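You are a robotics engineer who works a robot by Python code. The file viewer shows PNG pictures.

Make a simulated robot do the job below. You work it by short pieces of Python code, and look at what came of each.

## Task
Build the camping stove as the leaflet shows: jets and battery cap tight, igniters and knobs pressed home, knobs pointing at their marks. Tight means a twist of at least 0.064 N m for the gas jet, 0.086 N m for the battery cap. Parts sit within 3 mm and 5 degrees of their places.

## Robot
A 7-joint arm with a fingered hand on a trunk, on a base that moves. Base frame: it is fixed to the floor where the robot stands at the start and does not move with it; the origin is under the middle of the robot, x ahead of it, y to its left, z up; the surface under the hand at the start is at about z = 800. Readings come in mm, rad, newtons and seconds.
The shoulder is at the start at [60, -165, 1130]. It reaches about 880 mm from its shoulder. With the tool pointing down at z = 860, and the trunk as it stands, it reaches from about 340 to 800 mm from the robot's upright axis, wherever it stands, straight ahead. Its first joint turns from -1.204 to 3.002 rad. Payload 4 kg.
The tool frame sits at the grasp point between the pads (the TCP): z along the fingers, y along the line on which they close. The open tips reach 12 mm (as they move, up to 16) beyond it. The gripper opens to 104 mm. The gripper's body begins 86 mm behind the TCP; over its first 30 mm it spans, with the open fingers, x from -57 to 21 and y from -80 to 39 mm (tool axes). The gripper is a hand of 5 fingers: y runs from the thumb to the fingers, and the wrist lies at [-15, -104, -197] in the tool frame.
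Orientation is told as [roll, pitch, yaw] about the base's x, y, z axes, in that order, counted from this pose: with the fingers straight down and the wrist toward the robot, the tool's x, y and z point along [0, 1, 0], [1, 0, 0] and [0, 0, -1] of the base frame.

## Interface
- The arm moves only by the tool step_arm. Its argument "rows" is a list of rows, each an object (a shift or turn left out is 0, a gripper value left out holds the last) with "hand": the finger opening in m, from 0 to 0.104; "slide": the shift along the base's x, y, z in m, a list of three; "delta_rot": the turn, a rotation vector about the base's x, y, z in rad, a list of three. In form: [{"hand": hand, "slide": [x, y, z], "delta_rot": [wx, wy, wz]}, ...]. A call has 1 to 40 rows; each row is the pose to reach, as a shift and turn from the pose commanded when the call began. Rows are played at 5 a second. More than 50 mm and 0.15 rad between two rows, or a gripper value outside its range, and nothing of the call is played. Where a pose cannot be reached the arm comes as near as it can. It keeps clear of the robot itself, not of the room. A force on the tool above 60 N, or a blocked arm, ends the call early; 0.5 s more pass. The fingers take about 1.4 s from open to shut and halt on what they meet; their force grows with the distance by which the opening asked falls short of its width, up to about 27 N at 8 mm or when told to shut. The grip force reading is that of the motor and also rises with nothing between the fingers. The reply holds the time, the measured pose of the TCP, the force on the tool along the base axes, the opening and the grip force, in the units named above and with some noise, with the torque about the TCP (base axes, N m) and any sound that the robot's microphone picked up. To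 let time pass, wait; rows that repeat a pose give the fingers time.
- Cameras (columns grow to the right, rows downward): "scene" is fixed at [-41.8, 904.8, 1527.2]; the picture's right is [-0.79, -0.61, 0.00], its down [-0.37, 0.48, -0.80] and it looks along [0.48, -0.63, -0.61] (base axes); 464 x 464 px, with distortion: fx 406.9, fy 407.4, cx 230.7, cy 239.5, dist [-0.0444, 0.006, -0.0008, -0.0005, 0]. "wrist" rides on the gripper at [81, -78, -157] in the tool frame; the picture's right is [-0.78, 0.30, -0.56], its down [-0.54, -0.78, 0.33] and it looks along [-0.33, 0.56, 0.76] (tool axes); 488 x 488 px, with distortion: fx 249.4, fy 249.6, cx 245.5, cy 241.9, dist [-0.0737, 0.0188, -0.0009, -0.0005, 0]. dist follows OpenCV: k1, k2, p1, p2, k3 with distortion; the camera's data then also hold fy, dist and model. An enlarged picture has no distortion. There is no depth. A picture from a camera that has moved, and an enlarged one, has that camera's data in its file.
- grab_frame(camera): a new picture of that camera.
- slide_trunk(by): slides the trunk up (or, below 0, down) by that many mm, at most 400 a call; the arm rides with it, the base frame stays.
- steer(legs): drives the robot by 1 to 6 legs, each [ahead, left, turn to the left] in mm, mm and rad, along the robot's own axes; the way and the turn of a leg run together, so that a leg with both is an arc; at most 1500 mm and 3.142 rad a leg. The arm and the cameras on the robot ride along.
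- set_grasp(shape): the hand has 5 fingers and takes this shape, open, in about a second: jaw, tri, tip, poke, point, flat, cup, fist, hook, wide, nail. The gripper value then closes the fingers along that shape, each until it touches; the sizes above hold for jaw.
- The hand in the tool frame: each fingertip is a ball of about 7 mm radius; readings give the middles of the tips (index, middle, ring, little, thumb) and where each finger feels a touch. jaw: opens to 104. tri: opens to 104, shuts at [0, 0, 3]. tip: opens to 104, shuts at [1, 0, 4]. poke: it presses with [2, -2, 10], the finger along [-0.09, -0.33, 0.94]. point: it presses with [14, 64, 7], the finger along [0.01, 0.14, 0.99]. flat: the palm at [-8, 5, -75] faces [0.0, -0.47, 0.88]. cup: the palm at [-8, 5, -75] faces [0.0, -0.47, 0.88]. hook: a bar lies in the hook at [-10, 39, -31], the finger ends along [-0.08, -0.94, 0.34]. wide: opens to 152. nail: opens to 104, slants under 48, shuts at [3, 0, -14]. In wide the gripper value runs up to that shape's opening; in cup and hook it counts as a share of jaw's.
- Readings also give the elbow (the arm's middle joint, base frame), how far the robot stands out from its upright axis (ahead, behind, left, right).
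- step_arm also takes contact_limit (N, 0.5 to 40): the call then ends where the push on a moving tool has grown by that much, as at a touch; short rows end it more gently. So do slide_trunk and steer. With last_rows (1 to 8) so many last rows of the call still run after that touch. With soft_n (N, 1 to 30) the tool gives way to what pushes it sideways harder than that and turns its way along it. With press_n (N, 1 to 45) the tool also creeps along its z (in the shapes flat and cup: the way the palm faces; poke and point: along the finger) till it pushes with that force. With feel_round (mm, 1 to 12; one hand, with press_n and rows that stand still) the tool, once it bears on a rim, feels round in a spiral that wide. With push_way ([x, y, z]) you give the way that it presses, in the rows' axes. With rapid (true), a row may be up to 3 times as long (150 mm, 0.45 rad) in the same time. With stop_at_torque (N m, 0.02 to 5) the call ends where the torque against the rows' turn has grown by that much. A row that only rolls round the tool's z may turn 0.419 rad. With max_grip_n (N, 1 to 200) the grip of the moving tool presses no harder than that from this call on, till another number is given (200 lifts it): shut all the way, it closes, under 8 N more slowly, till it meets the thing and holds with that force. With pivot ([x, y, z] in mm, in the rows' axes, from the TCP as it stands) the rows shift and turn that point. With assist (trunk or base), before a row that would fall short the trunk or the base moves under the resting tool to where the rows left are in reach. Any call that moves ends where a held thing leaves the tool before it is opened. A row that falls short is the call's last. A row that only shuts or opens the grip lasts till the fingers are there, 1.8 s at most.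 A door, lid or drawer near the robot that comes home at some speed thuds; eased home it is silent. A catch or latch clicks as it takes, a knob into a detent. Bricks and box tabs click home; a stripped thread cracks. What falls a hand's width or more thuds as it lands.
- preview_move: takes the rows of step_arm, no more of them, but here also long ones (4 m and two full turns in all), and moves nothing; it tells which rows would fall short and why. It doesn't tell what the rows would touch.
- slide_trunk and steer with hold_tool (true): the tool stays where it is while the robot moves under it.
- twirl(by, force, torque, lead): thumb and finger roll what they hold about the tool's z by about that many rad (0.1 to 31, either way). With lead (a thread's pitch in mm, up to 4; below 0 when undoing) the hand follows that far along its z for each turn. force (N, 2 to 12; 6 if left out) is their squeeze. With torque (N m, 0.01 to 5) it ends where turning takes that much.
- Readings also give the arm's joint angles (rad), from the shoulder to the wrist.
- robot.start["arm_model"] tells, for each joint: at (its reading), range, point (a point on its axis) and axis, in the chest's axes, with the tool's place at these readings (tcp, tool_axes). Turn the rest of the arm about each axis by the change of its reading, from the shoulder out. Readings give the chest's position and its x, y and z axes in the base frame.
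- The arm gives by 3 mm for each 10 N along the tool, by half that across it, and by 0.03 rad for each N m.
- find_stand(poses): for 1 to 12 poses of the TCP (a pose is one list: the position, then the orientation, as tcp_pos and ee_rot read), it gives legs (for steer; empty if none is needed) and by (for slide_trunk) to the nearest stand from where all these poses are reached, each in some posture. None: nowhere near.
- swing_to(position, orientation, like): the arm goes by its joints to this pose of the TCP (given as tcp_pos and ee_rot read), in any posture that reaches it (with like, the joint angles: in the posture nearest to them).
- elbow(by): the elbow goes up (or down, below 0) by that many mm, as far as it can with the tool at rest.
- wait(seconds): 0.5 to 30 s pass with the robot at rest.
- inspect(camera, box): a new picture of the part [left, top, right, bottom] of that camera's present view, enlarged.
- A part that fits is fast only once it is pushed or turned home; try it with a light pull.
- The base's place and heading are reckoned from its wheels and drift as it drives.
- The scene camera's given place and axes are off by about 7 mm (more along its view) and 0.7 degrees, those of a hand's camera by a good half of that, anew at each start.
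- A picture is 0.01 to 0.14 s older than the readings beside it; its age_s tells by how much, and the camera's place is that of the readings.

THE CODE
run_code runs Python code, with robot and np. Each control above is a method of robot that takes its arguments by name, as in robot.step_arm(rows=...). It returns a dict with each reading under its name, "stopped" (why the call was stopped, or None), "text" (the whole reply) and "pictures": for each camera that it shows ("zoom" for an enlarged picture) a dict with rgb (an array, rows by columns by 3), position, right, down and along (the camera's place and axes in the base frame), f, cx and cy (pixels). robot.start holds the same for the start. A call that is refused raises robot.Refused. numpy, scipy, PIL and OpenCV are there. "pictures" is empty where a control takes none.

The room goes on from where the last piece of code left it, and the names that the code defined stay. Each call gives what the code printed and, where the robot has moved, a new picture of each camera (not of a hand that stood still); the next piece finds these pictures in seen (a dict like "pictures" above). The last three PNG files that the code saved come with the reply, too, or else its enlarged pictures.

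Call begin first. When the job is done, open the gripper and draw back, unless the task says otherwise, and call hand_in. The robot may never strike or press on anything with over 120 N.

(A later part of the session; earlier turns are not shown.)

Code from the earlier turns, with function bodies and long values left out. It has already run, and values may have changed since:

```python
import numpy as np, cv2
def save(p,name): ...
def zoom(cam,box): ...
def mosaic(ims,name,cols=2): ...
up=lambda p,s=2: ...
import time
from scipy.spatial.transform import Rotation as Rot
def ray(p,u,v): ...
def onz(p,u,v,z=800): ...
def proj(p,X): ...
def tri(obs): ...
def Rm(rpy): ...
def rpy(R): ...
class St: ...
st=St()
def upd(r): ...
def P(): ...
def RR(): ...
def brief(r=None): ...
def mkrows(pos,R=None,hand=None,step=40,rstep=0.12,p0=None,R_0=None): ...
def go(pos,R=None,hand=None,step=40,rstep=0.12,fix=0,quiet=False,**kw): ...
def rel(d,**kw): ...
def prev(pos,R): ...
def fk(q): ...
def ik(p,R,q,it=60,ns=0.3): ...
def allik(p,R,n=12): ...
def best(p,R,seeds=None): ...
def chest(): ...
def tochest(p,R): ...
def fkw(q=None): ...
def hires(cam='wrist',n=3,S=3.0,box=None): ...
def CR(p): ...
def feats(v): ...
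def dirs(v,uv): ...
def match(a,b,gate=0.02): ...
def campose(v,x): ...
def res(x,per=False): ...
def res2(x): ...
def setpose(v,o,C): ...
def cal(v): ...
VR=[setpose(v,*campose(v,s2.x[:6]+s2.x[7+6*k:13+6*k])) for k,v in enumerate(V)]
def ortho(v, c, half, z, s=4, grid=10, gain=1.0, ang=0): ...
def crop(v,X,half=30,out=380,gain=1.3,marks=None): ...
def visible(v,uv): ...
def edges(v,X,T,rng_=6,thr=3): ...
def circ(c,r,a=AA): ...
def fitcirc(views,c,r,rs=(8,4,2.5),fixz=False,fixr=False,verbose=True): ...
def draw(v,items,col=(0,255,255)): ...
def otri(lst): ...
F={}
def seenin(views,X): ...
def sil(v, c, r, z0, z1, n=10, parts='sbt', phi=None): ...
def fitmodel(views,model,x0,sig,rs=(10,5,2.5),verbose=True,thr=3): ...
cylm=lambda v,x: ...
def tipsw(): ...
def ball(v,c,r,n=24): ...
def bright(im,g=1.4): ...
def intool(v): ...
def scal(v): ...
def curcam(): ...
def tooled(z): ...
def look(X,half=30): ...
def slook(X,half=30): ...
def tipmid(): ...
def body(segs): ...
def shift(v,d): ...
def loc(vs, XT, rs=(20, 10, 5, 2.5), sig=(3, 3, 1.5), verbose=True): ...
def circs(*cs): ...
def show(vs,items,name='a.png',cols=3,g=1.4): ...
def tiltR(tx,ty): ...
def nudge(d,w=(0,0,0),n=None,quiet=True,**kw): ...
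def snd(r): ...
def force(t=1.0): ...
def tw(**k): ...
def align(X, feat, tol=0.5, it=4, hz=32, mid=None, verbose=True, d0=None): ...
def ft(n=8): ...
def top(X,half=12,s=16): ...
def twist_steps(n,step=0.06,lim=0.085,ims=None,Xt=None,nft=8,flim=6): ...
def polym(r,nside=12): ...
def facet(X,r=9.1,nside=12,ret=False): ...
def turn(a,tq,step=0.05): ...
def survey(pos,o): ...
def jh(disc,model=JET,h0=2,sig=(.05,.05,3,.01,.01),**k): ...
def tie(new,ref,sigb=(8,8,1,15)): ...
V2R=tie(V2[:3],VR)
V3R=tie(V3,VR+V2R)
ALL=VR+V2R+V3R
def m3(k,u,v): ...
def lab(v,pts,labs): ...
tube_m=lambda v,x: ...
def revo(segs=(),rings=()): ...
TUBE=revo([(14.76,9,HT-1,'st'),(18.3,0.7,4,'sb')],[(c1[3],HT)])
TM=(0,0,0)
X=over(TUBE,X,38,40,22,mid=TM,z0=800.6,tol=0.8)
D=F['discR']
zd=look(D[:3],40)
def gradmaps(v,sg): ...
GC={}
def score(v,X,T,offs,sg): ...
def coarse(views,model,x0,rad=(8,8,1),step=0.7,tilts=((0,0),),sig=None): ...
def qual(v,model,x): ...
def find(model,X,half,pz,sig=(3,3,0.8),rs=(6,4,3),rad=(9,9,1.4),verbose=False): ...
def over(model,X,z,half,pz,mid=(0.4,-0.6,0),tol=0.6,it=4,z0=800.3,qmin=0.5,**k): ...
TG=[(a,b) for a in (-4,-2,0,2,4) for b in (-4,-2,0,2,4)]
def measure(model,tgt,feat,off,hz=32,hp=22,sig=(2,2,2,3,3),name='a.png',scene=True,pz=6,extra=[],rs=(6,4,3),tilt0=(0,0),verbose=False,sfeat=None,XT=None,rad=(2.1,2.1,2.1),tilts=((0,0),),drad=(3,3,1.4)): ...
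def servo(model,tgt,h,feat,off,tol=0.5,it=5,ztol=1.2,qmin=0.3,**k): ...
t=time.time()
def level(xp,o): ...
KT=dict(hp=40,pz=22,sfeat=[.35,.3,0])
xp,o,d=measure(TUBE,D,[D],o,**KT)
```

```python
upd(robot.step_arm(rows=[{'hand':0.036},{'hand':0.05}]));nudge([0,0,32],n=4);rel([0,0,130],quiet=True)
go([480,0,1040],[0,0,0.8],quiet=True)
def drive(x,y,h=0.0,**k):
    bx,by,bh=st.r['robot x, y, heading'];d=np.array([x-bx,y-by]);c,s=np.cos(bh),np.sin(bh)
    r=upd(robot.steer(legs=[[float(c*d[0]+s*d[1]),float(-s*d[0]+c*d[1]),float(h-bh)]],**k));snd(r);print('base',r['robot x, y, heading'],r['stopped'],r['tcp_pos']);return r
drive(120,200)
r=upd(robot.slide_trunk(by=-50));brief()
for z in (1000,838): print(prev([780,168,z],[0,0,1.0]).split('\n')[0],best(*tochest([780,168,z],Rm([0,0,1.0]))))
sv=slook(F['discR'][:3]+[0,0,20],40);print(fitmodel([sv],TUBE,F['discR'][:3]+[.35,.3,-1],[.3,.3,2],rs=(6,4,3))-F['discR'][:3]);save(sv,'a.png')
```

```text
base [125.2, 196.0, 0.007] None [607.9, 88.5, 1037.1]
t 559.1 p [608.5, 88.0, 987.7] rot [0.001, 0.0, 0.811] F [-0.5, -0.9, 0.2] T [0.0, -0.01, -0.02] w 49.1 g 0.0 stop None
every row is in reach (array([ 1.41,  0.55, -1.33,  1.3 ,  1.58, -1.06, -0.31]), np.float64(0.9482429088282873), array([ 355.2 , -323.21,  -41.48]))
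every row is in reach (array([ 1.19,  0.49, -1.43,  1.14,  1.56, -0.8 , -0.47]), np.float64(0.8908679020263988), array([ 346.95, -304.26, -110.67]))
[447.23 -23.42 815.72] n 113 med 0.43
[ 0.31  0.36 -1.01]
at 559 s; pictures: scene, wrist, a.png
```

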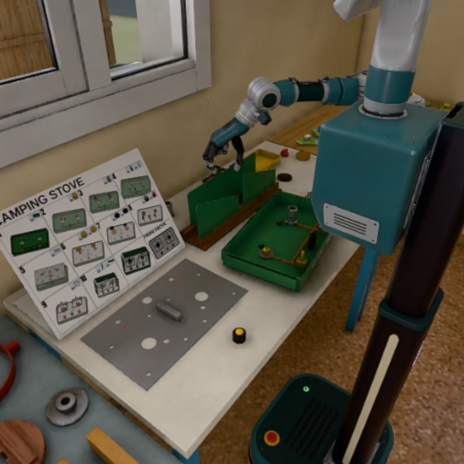

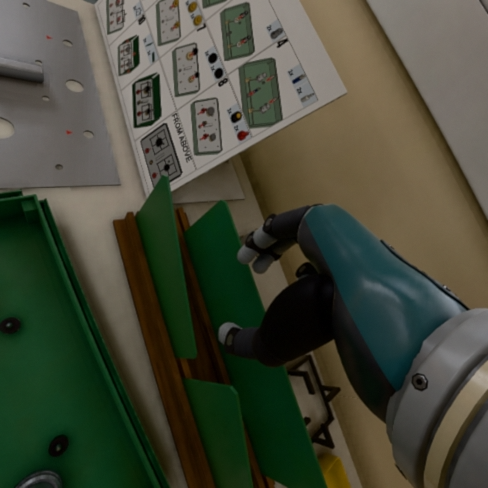

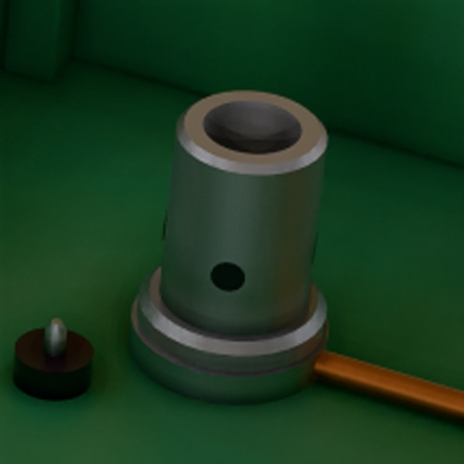

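```python
go([778,166,1000],[0,0,1.0],quiet=True,step=30)
go([778,166,905],[0,0,1.0],step=20,contact_limit=8)
X=find(TUBE,[780,167.6,800],50,22,rad=(14,14,2));print(X,find.q,st.r['joint angles'],st.r['elbow'])
sv=slook([720,130,930],170)
mosaic([find.im,bright(sv['rgb'])],'a.png')
```

```text
t 566.0 p [777.9, 166.4, 904.7] rot [0.0, -0.002, 1.001] F [-0.5, -0.7, -0.1] T [0.01, 0.01, -0.02] w 49.1 g 0.0 stop None
[776.36 166.38 801.01] 0.9609375 [1.243, 0.534, -1.325, 1.267, 1.494, -0.941, -0.365] [475.3, -121.9, 1114.8]
at 567 s; pictures: scene, wrist, a.png
```

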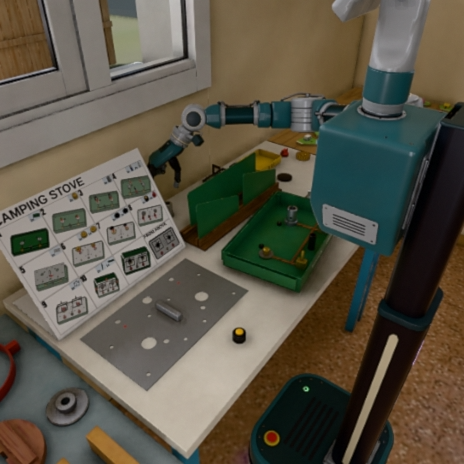

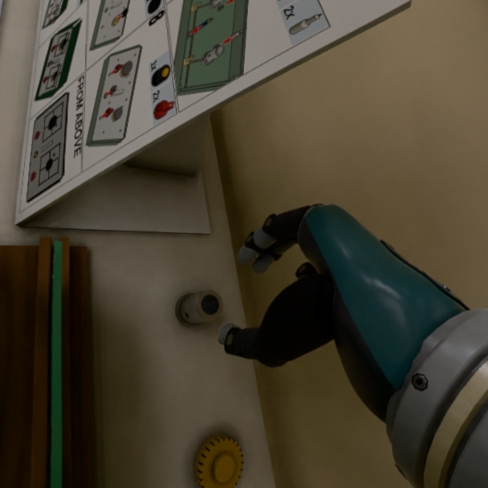

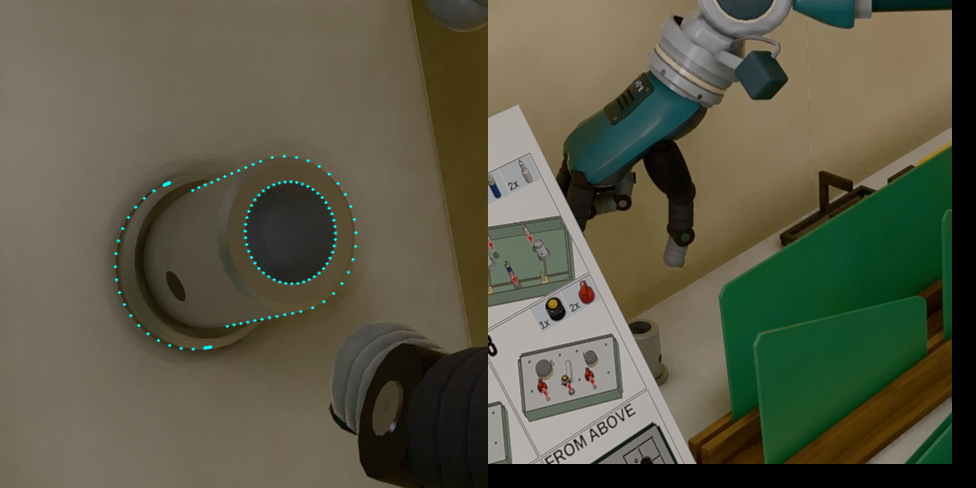

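```python
X=over(TUBE,X,64,40,22,mid=TM,tol=1.2,z0=800.6);X=over(TUBE,X,40,40,22,mid=TM,z0=800.6,tol=0.8,rad=(3,3,1.4))
upd(robot.step_arm(rows=[{'hand':0.036}]));r=upd(robot.step_arm(rows=[{'hand':0.0}]*2,max_grip_n=10));force(1);print(st.r.get('touch'),st.r['gripper_force'],st.r['width'],st.r['mean force'])
nudge([0,0,24]);rel([0,0,170],step=25)
r=upd(robot.slide_trunk(by=40))
drive(-60,200)
D=F['discL']
go([D[0],D[1],960],[0,0,0.5],quiet=True)
go([D[0],D[1],900],[0,0,0.5],fix=1)
st.d=np.array([0,0,-2.])
KT=dict(hp=40,pz=22,sfeat=[.72,-.3,0])
xp,o,d=measure(TUBE,D,[D],[0,0,40],rad=(4,4,3),tilts=TG,drad=(10,10,2),hz=40,**KT)
```

```text
part [776.28 166.3  801.12] q 0.92 e [ -1.62  -0.1  -39.68]
  part [776.83 167.97 800.06] q 0.91 e [-0.37  1.37  0.06]
  part [776.6  167.92 799.94] q 0.93 e [-0.4   0.02  0.24]
  part [776.66 167.9  799.94] q 0.91 e [ -0.44   0.   -23.76]
  part [775.98 167.26 799.62] q 0.84 e [-0.82 -0.44 -0.08]
  part [777.01 167.3  799.59] q 0.80 e [ 0.21  1.2  -0.01]
  part [776.14 166.64 801.33] q 0.82 e [ 0.24  0.44 -0.37]
[[6.1, 10.9, 3.8], [-6.5, 13.3, 3.5], None, None, [-1.4, -15.1, 3.4]] 7.1 20.7 [-0.34, 0.11, 0.25]
t 580.4 p [777.9, 165.5, 1035.3] rot [0.0, -0.002, 1.0] F [0.5, 0.2, -0.6] T [-0.01, 0.01, -0.02] w 20.7 g 6.9 stop None
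    ['touch: [[5.1, 9.8, 3.7], [-8.4, 13.2, 4.7], -, -, [-1.2, -13.5, 2.1]]']
base [-62.9, 203.1, -0.003] None [590.5, 163.7, 1075.8]
t 587.4 p [419.7, 153.5, 901.2] rot [-0.005, 0.001, 0.502] F [1.3, 0.2, -0.1] T [0.03, 0.01, 0.03] w 21.2 g 6.9 stop None
    ['touch: [[5.8, 10.4, 3.9], [-7.7, 13.2, 5.0], -, -, [-0.5, -15.6, 3.0]]']
  part - target [ 2.51 -0.2  41.26] tilt [ 1.57 -2.18] in tool [-2.45  0.22 43.92] d [-1.14 -2.19  0.13] F [-0.04, 0.13, -0.34] q [0.77 0.63 0.84]
at 588 s; pictures: scene, wrist, a.png
```

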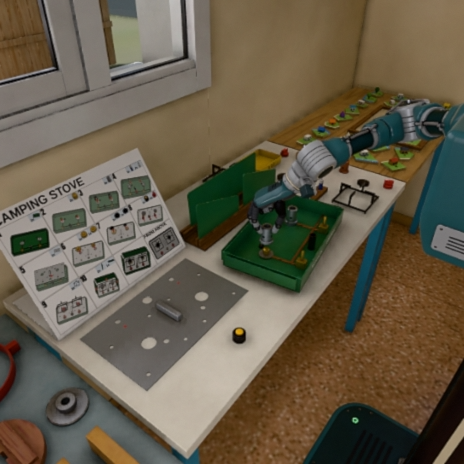

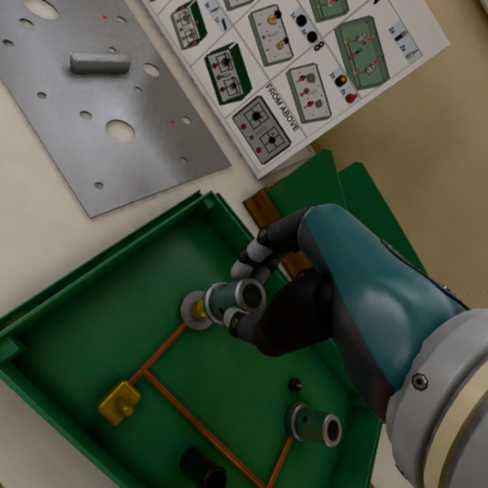

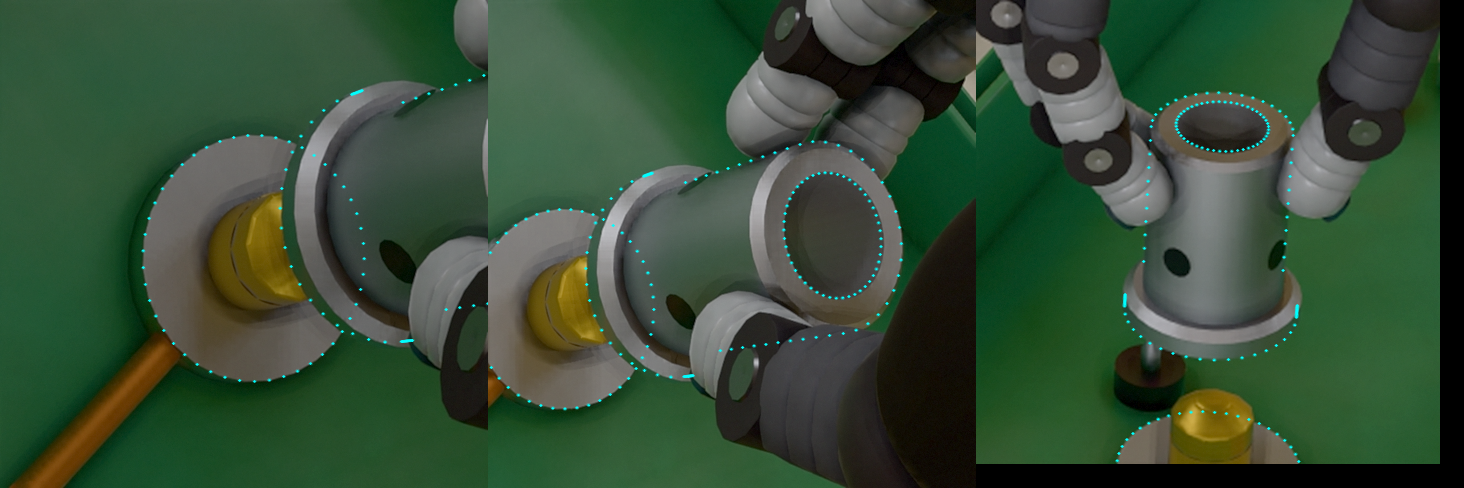

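```python
level(xp*np.array([1,1,1,.5,.5]),o)
xp,o=servo(TUBE,D,23,[D],o,tol=0.7,tilts=[(a,b) for a in (-1.5,0,1.5) for b in (-1.5,0,1.5)],**KT)
r=nudge([0,0,-26],n=13,contact_limit=4,quiet=False)
xp,o,d=measure(TUBE,D,[D],o,**KT)
```

```text
part - target [ 2.24  0.48 41.86] tilt [ 0.82 -1.23] in tool [-2.47  0.29 43.87] d [-0.91 -1.29 -1.45] F [0.24, -0.14, -0.57] q [0.73 0.64 0.88]
  part - target [ 0.54 -0.56 22.71] tilt [ 0.6  -1.31] in tool [-2.44  0.4  43.65] d [-0.55 -2.52 -0.58] F [-0.04, 0.22, -0.47] q [0.69 0.66 0.9 ]
  part - target [ 0.3   0.08 23.18] tilt [ 0.71 -1.36] in tool [-2.43  0.44 43.82] d [-0.18 -2.13 -0.42] F [-0.09, 0.05, -0.59] q [0.65 0.64 0.87]
t 595.3 p [417.1, 155.9, 857.1] rot [-0.026, -0.003, 0.501] F [0.4, 0.4, 2.5] T [0.04, -0.03, -0.01] w 21.3 g 7.2 stop None
  part - target [ 0.07  0.52 -1.35] tilt [ 0.18 -0.53] in tool [-3.    0.54 42.74] d [-0.47 -1.59 -0.49] F [0.23, 0.8, 2.58] q [0.58 0.71 0.84]
at 596 s; pictures: scene, wrist, a.png
```

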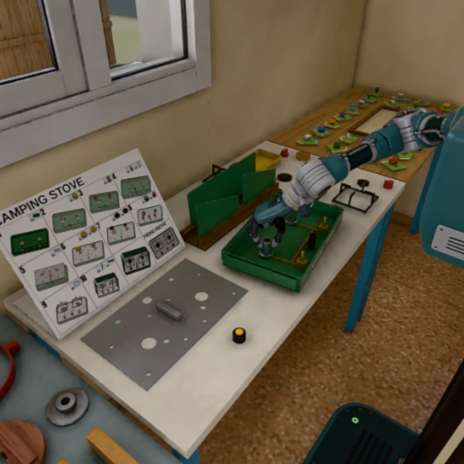

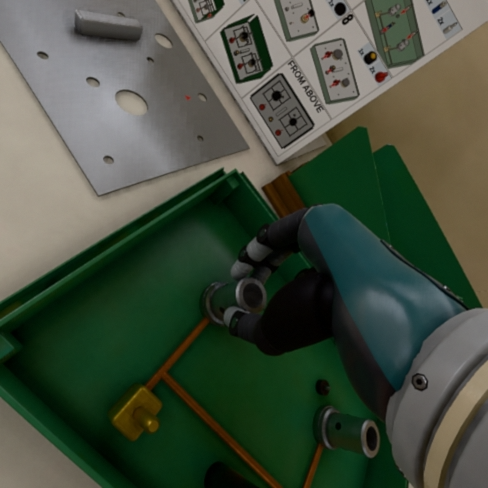

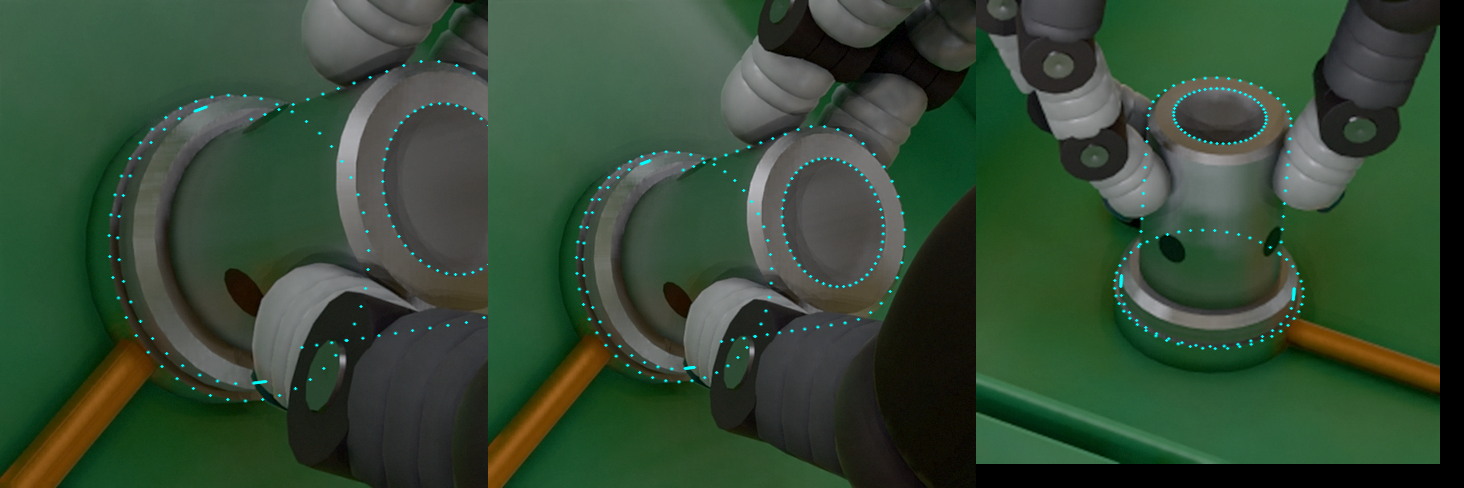

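```python
upd(robot.step_arm(rows=[{'hand':0.036},{'hand':0.048}]));nudge([0,0,32],n=4);rel([0,0,60],quiet=True)
go([440,-100,950],[0,0,0.3],quiet=True)
drive(-60,100)
r=upd(robot.set_grasp(shape='tip'));upd(robot.step_arm(rows=[{'hand':0.034}]))
go([468,-215,915],[0,0,0.0],fix=1)
def side(v,c,hw,z0,z1,s=8,gain=1.4):
    # view on the upright plane through c that faces the camera
    dd=np.array(c[:2])-v['position'][:2];dd/=np.linalg.norm(dd);e=np.array([dd[1],-dd[0]])
    Hh,Ww=int((z1-z0)*s),int(2*hw*s);jj,ii=np.meshgrid(np.arange(Ww),np.arange(Hh));a=jj/s-hw
    X=np.stack([c[0]+a*e[0],c[1]+a*e[1],z1-ii/s],-1).reshape(-1,3);uv=proj(v,X).reshape(Hh,Ww,2).astype(np.float32)
    im=bright(cv2.remap(v['rgb'],uv[...,0],uv[...,1],cv2.INTER_CUBIC),gain).copy();ov=im.copy()
    for z in np.arange(np.ceil(z0/5)*5,z1,5):
        i=int((z1-z)*s);cv2.line(ov,(0,i),(Ww,i),(0,255,255),1)
        for q in (im,ov): cv2.putText(q,'%d'%z,(0,i-2),0,0.4,(255,255,0),1)
    for a in np.arange(-(hw//5)*5,hw,5): j=int((a+hw)*s);cv2.line(ov,(j,0),(j,Hh),(0,255,255) if a else (255,0,0),1)
    return cv2.addWeighted(im,0.7,ov,0.3,0)
bt=fitcirc([VR[0],VR[4],VR[8],V3R[3],V3R[4]],tri([(V3R[3],77*3+1,(966-517)*3+1),(V3R[4],(620-517)*3+1,(783-517)*3+1)])[0],2.5,rs=(8,5,3))
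vs=[VR[0],VR[7],VR[8],V3R[4],slook([468,-215,830],60)]
mosaic([crop(v,[468,-215,830],75,out=500,gain=1.4) for v in vs],'a.png',3)
IV=[crop(v,[468,-215,830],75,out=500,gain=1.4) for v in vs]
```

```text
base [-60.4, 105.1, 0.004] None [440.1, -201.3, 953.5]
t 608.3 p [468.0, -214.9, 913.8] rot [0.001, 0.001, 0.004] F [-0.5, 1.0, -0.2] T [0.02, 0.0, 0.03] w 35.0 g 0.1 stop None
[ 467.45 -254.22  848.77    1.36] n 131 med 0.52
at 608 s; pictures: scene, wrist, a.png
```

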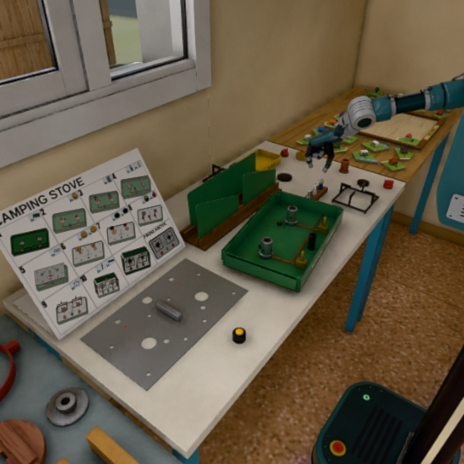

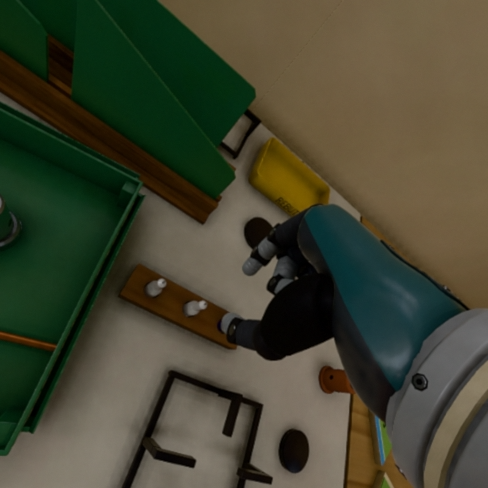

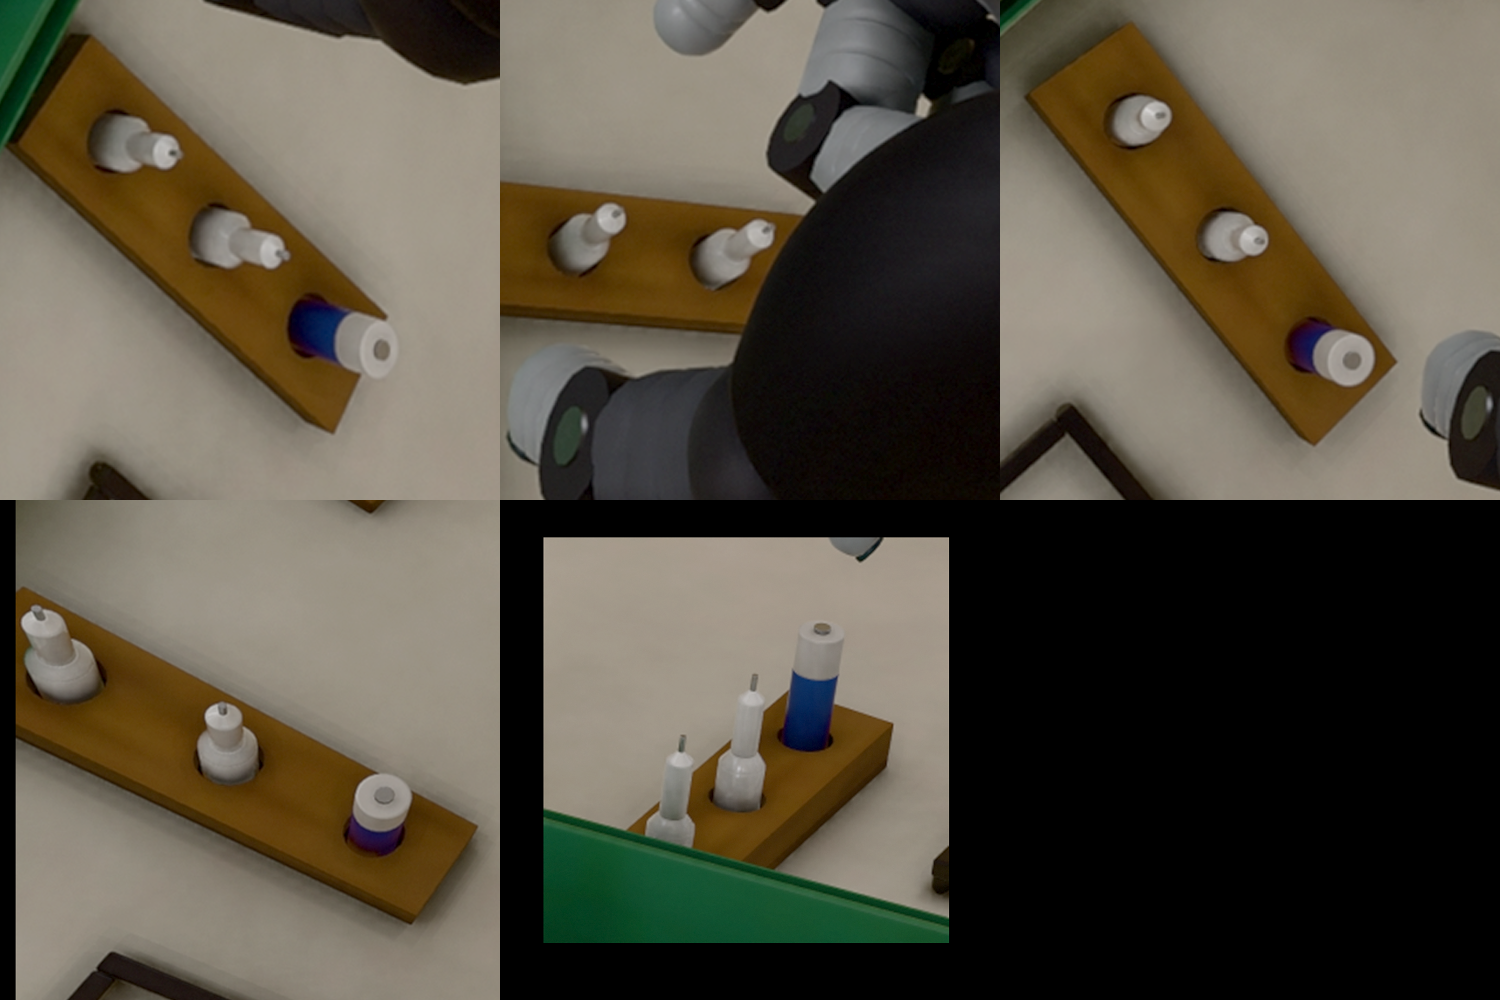

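```python
def tv(L,views,W=500,cols=3): return tri([(views[int(u//W)+cols*int(v//W)],u%W,v%W) for u,v in L])
ig1=tv([(180,155),(619,212),(1163,115),(37,608),(683,737)],IV);ig2=tv([(286,257),(771,227),(1262,241),(223,705),(755,676)],IV);bt=tv([(382,349),(1352,360),(385,795),(822,628)],IV)
print(ig1,ig2,bt)
sv=slook([467,-230,830],40)
lf=[v for v in ALL]
leaf=V2R[0]
mosaic([side(sv,ig2[0],20,800,860,s=10),side(sv,bt[0],20,800,860,s=10),side(slook(F['sockR'][:3],20),F['sockR'],20,795,835,s=10),side(slook(F['batt'][:3]-[0,0,20],40),F['batt'],20,800,860,s=10)],'a.png',4)
z=zoom('scene',[115,168,160,213]);save({'rgb':up(z,2)},'b.png')
```

```text
(array([ 466.27, -164.42,  858.05]), [0.4000136924648917, 0.4767587187358934, 0.15693950645254928, 0.08624053658632526, 0.316800922510041]) (array([ 467.02, -209.34,  857.87]), [0.40365247357360906, 0.17217039673342083, 0.13507498096251352, 0.15902095394453306, 0.30444535796727357]) (array([ 467.86, -254.21,  854.04]), [0.14627063187353548, 0.374598846305562, 0.46990300026003057, 0.4005631275135979])
at 608 s; pictures: a.png, b.png
```

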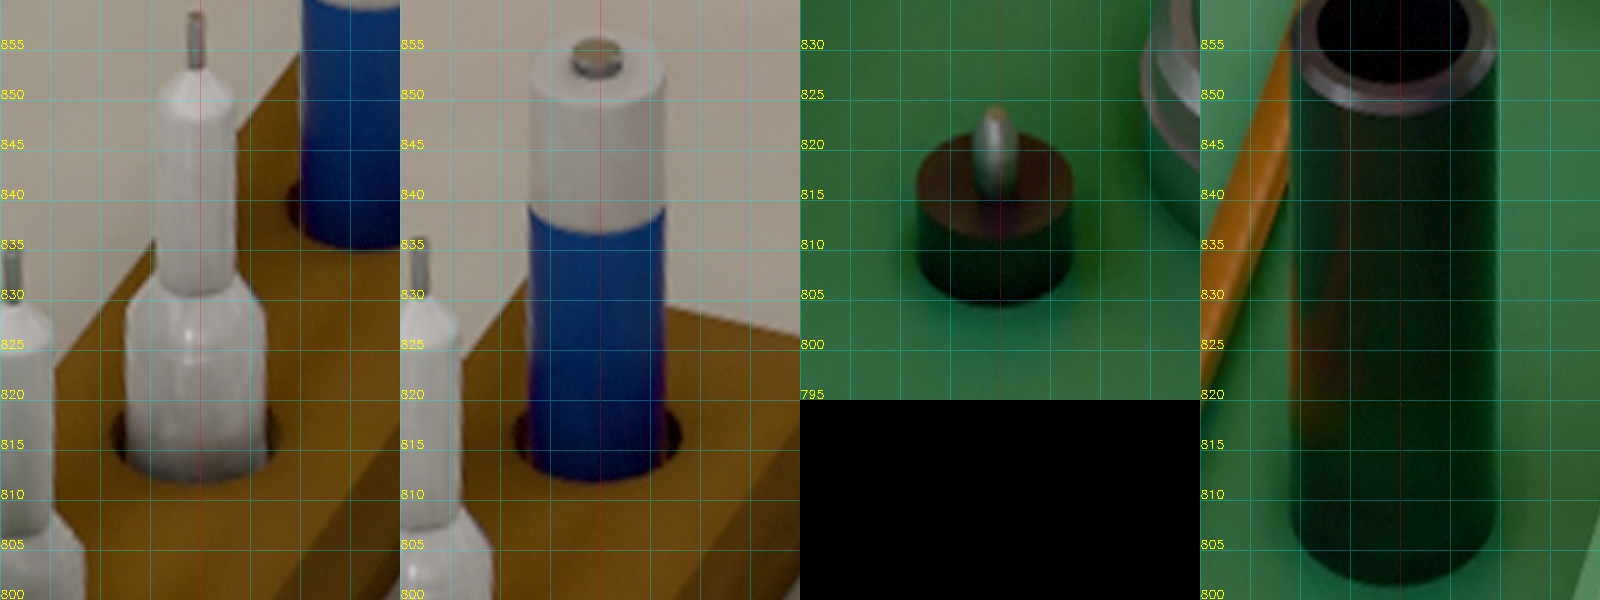

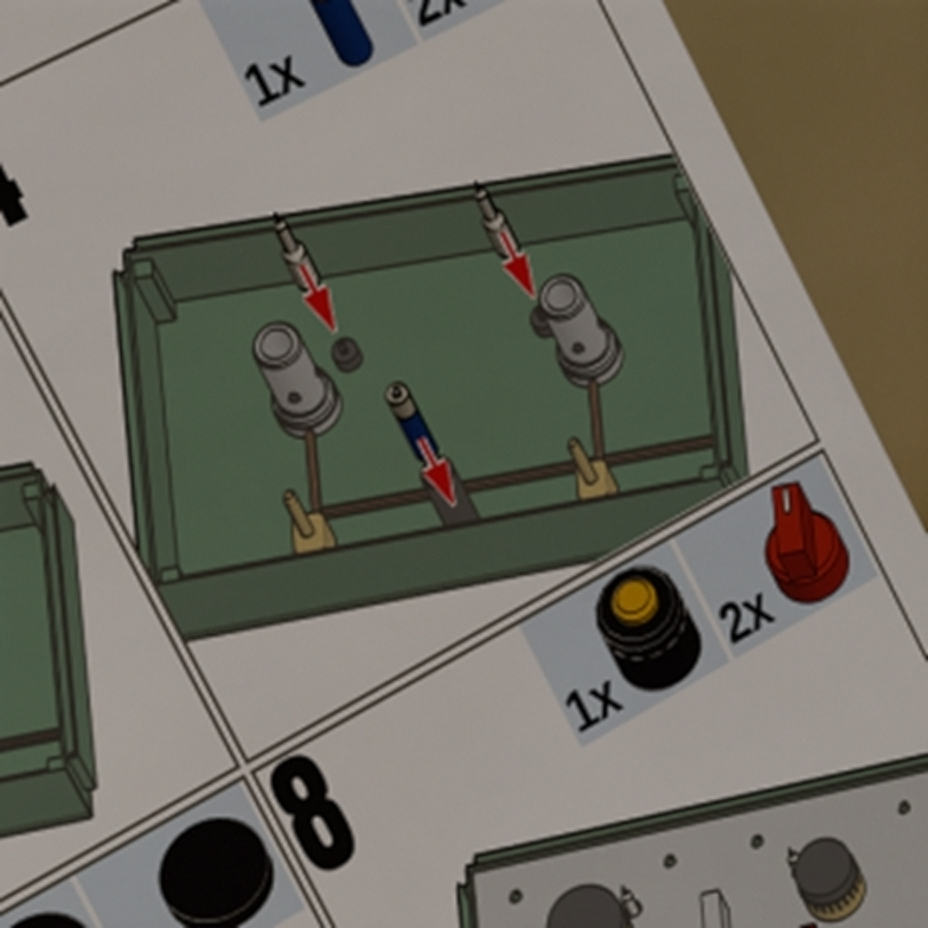

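```python
BATh=revo([(6.9,16,49,'stT'),(6.9,35.5,35.5,'b')],[(2.4,50.2)])
BAT=revo([(6.9,0,49,'sbtT'),(6.9,35.5,35.5,'b')],[(2.4,50.2)])
go([467.9,-254.2,885],[0,0,0.0],fix=1,quiet=True)
X=find(BATh,[467.9,-254.2,803.8],25,38,rad=(8,8,1.4));print(X,find.q);im0=find.im
X=over(BATh,X,68,25,38,z0=803.6,tol=1,rad=(3,3,1.4));X=over(BATh,X,46.5,25,38,z0=803.6,tol=0.6,rad=(3,3,1.4),it=6)
upd(robot.step_arm(rows=[{'hand':0.022}]));r=upd(robot.step_arm(rows=[{'hand':0.0}]*2,max_grip_n=7));force(1);print(st.r.get('touch'),st.r['gripper_force'],st.r['width'],st.r['mean force'])
nudge([0,0,24],n=6,quiet=False);rel([0,0,70],quiet=True)
D=F['batt']
go([D[0],D[1],945],[0,0,0.5],quiet=True)
go([D[0],D[1],922],[0,0,0.5],fix=1)
sv=slook(D[:3],25)
bi=fitcirc(VR+[sv],D[:3],7.7,rs=(3,2.5))
mosaic([im0,draw(dict(sv,rgb=bright(sv['rgb'])),[bi]),bright(look(P()+[0,0,-40],50)['rgb'],1.8)],'a.png',3)
```

```text
[ 466.47 -254.56  806.9 ] 0.71875
  part [ 467.23 -255.44  805.41] q 0.84 e [ -0.97  -1.75 -13.09]
  part [ 465.97 -253.98  806.14] q 0.73 e [-1.03  0.82  0.14]
  part [ 466.55 -253.52  805.08] q 0.70 e [-0.05  0.38  0.78]
  part [ 466.56 -253.57  805.21] q 0.71 e [ -0.14   0.43 -20.69]
  part [ 466.18 -254.04  804.26] q 0.75 e [ 0.88 -0.64 -0.64]
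  part [ 467.72 -253.64  804.64] q 0.83 e [-0.38 -0.84  1.34]
  part [ 466.34 -252.87  805.07] q 0.78 e [-0.26  0.43 -0.23]
[[1.5, 6.1, 4.2], None, None, None, [0.1, -8.1, 2.5]] 6.6 11.6 [0.06, 0.03, -0.15]
t 622.5 p [467.8, -255.6, 875.0] rot [0.0, 0.001, -0.001] F [-1.0, 0.7, -0.2] T [-0.01, 0.01, -0.03] w 11.6 g 6.9 stop None
t 626.6 p [338.0, 49.5, 923.6] rot [0.004, -0.002, 0.503] F [0.5, -0.3, -0.3] T [0.0, 0.04, 0.0] w 12.1 g 7.1 stop None
    ['touch: [[-0.3, 6.5, 3.7], -, -, -, [-0.5, -8.3, 3.6]]']
[336.7   49.93 856.94   7.76] n 349 med 0.4
at 627 s; pictures: scene, wrist, a.png
```

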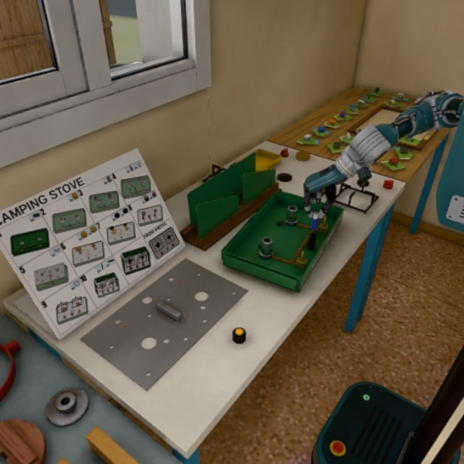

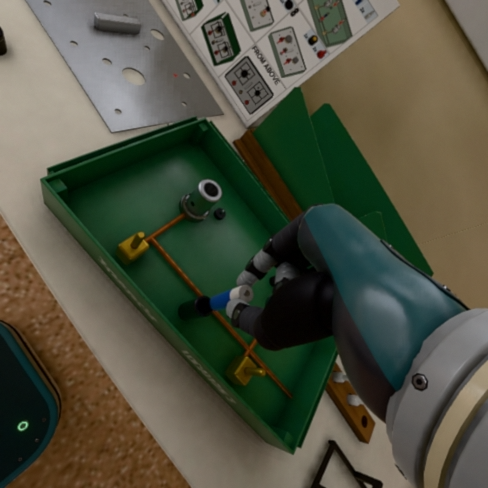

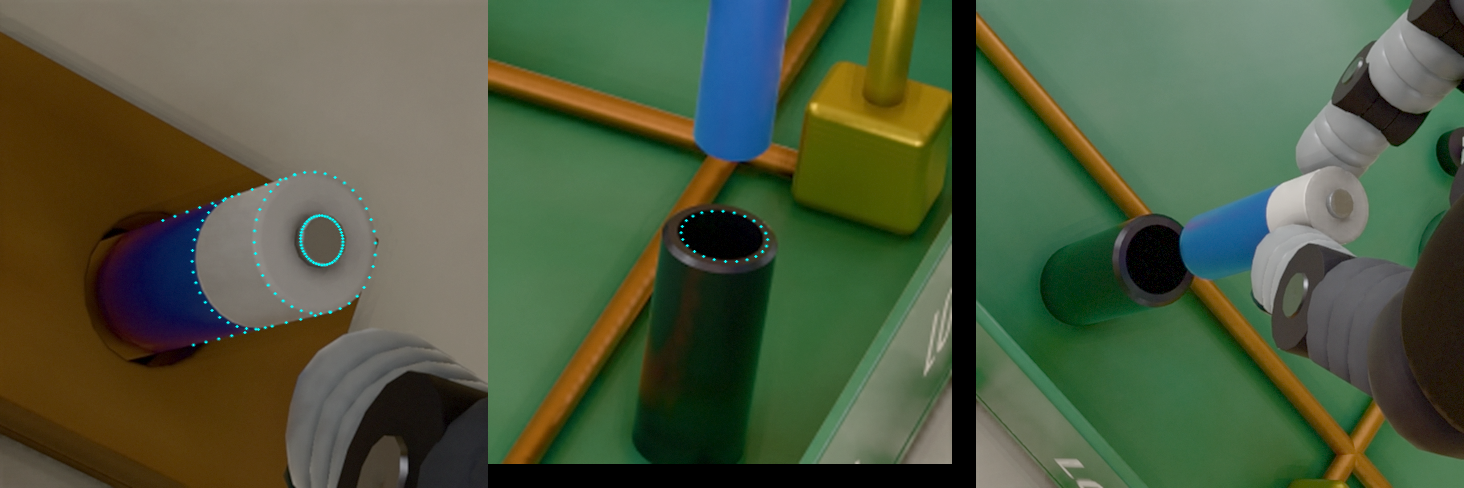

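```python
F['bore']=bi;D=bi
KB=dict(hp=36,pz=25,hz=20,sfeat=loc([sv],circs(bi),sig=(1,1,.01),rs=(6,4,2.5)))
st.d=np.array([0,0,-1.5])
xp,o,d=measure(BAT,D,[D],[0,-0.8,46.5],rad=(4,4,3),tilts=TG,drad=(7,7,0),**KB)
```

```text
[ 0.78  0.04 -0.  ] n 48 med 0.26
  part - target [ 2.2  -1.38 19.91] tilt [0.84 0.06] in tool [-0.28 -0.23 47.55] d [-0.78  0.9  -0.8 ] F [-0.04, -0.09, -0.51] q [0.88 0.82 0.91]
at 627 s; pictures: scene, wrist, a.png
```

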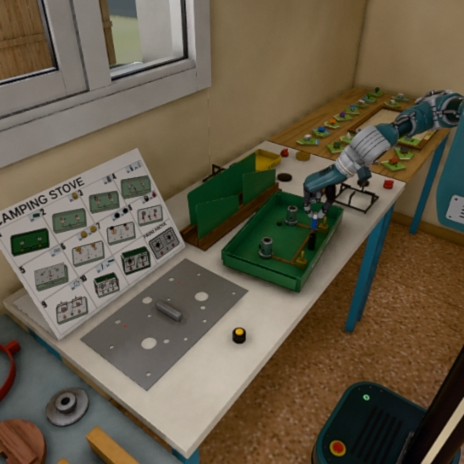

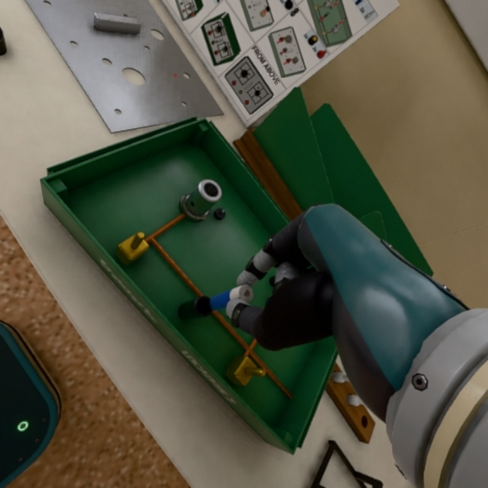

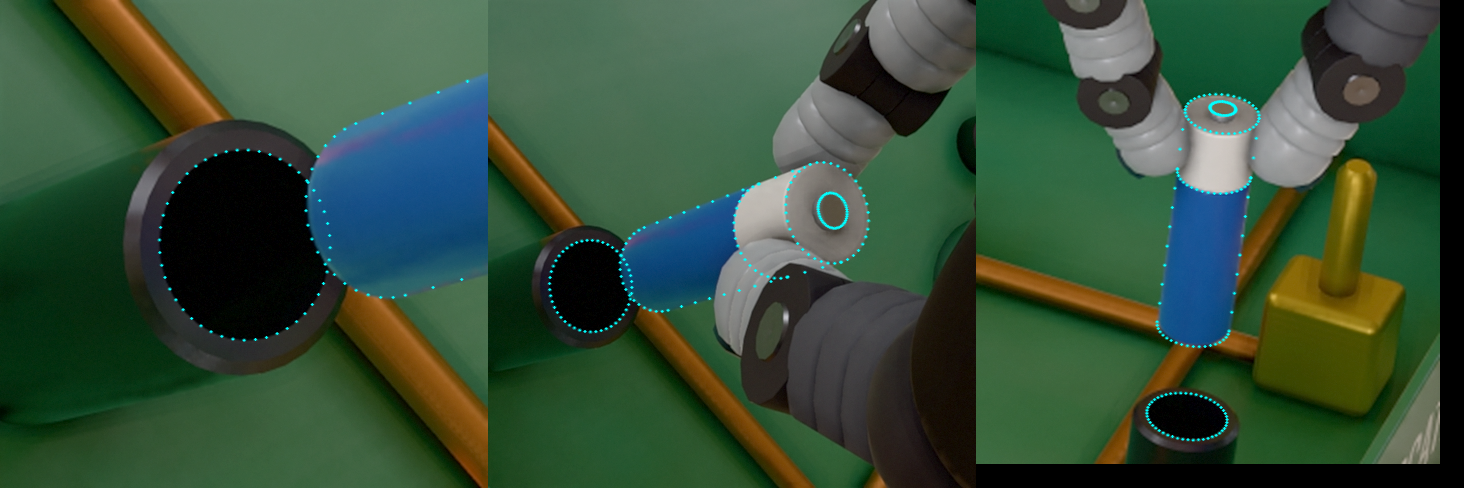

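```python
FB=[D,np.r_[D[:2],855.6,10.4]]
xp,o=servo(BAT,D,8,FB,o,tol=0.8,drad=(2.1,2.1,0),**KB)
xp,o=servo(BAT,D,2.5,FB,o,tol=0.4,drad=(2.1,2.1,0),it=7,**KB)
r=nudge([0,0,-8],n=8,contact_limit=2.5,quiet=False)
xp,o,d=measure(BAT,D,FB,o,drad=(2.1,2.1,0),**KB)
```

```text
part - target [ 2.01 -1.37 19.86] tilt [0.87 0.12] in tool [-0.06 -0.42 46.99] d [-0.96  1.   -0.29] F [0.18, -0.01, -0.45] q [0.81 0.78 0.94]
  part - target [-0.79 -1.01  8.81] tilt [1.16 1.08] in tool [-1.14 -0.94 46.48] d [-1.8   0.64  0.07] F [0.09, -0.28, -0.36] q [0.7  0.8  0.92]
  part - target [ 0.42 -0.15  8.43] tilt [0.85 0.75] in tool [-0.73 -0.85 46.22] d [-1.93  1.48  0.81] F [0.01, 0.04, -0.51] q [0.71 0.79 0.92]
  part - target [ 0.41 -0.29  8.36] tilt [0.85 0.75] in tool [-0.7 -0.9 46.1] d [-2.07  1.52  0.9 ] F [0.49, 0.09, 0.04] q [0.74 0.8  0.94]
  part - target [-1.48 -0.25  2.57] tilt [1.37 1.1 ] in tool [-0.25 -1.41 45.44] d [-1.72  0.08  1.06] F [0.08, 0.38, -0.31] q [0.65 0.77 0.97]
  part - target [ 1.09 -0.02  2.27] tilt [1.47 1.06] in tool [-0.43 -1.31 45.97] d [-1.74  0.1   1.12] F [0.16, 0.04, -0.23] q [0.72 0.78 0.95]
  part - target [0.82 0.59 2.88] tilt [1.43 1.04] in tool [-0.32 -1.39 45.72] d [-1.   -0.36  1.65] F [0.17, -0.3, -0.57] q [0.7  0.79 0.95]
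  part - target [-0.53 -0.36  3.07] tilt [1.42 1.15] in tool [-0.19 -1.52 45.29] d [-1.5  0.3  1.5] F [0.0, -0.35, -0.35] q [0.69 0.76 0.95]
  part - target [ 0.02 -0.08  2.49] tilt [1.56 1.1 ] in tool [-0.3 -1.4 45.7] d [-1.4   0.68  1.38] F [0.27, 0.21, -0.14] q [0.69 0.79 0.95]
t 637.4 p [335.7, 49.9, 899.1] rot [0.004, -0.002, 0.501] F [0.3, -0.5, -0.3] T [-0.01, 0.01, 0.01] w 12.2 g 7.3 stop None
  part - target [ 0.35 -0.06 -4.8 ] tilt [1.52 0.97] in tool [-0.21 -1.47 45.67] d [-2.65 -0.56  1.29] F [0.01, 0.33, 0.15] q [0.71 0.71 0.85]
at 638 s; pictures: scene, wrist, a.png
```

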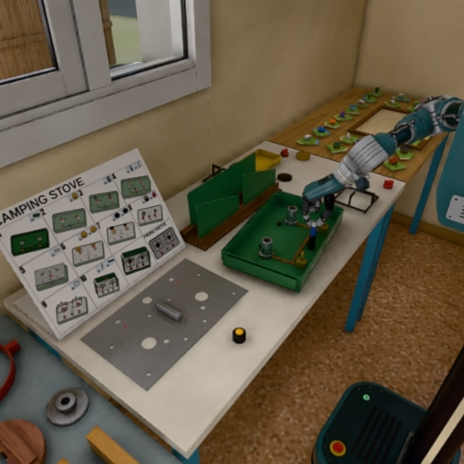

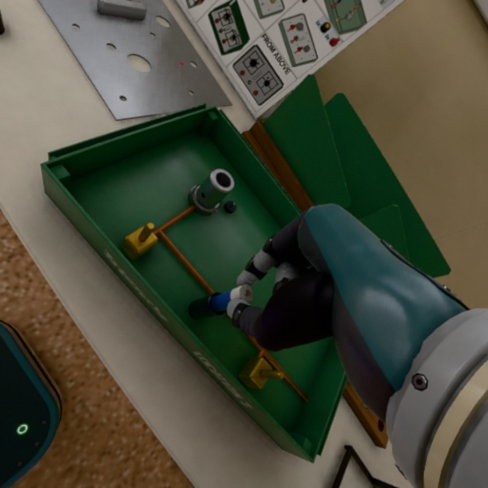

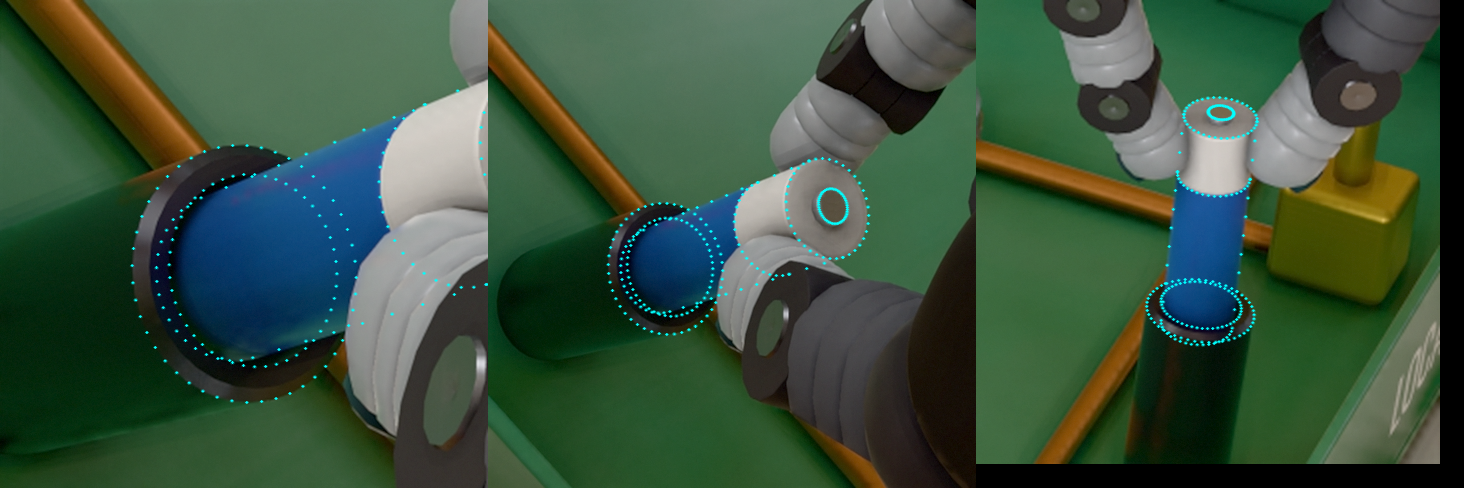

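```python
r=nudge([-1.0,-0.7,-29],n=15,contact_limit=3,quiet=False);print(force())
r=upd(robot.step_arm(rows=[{'hand':0.016},{'hand':0.022},{'hand':0.03}]));snd(r);print(r['text'].split('chest axes')[1])
nudge([0,0,24]);rel([0,0,40],quiet=True)
sv=slook(D[:3],25);wv=look(D[:3]+st.d,22)
mosaic([side(sv,D,20,835,875,s=11),bright(wv['rgb'])],'a.png')
```

```text
t 641.3 p [336.0, 50.4, 868.8] rot [0.004, -0.002, 0.503] F [-0.5, -0.4, 0.0] T [0.03, -0.02, 0.01] w 9.4 g 7.1 stop None
[ 0.14  0.18 -0.19]
: [[1.0, 0.0029, -0.0018], [-0.0029, 1.0, 0.0026], [0.0018, -0.0026, 1.0]]
at 646 s; pictures: scene, wrist, a.png
```

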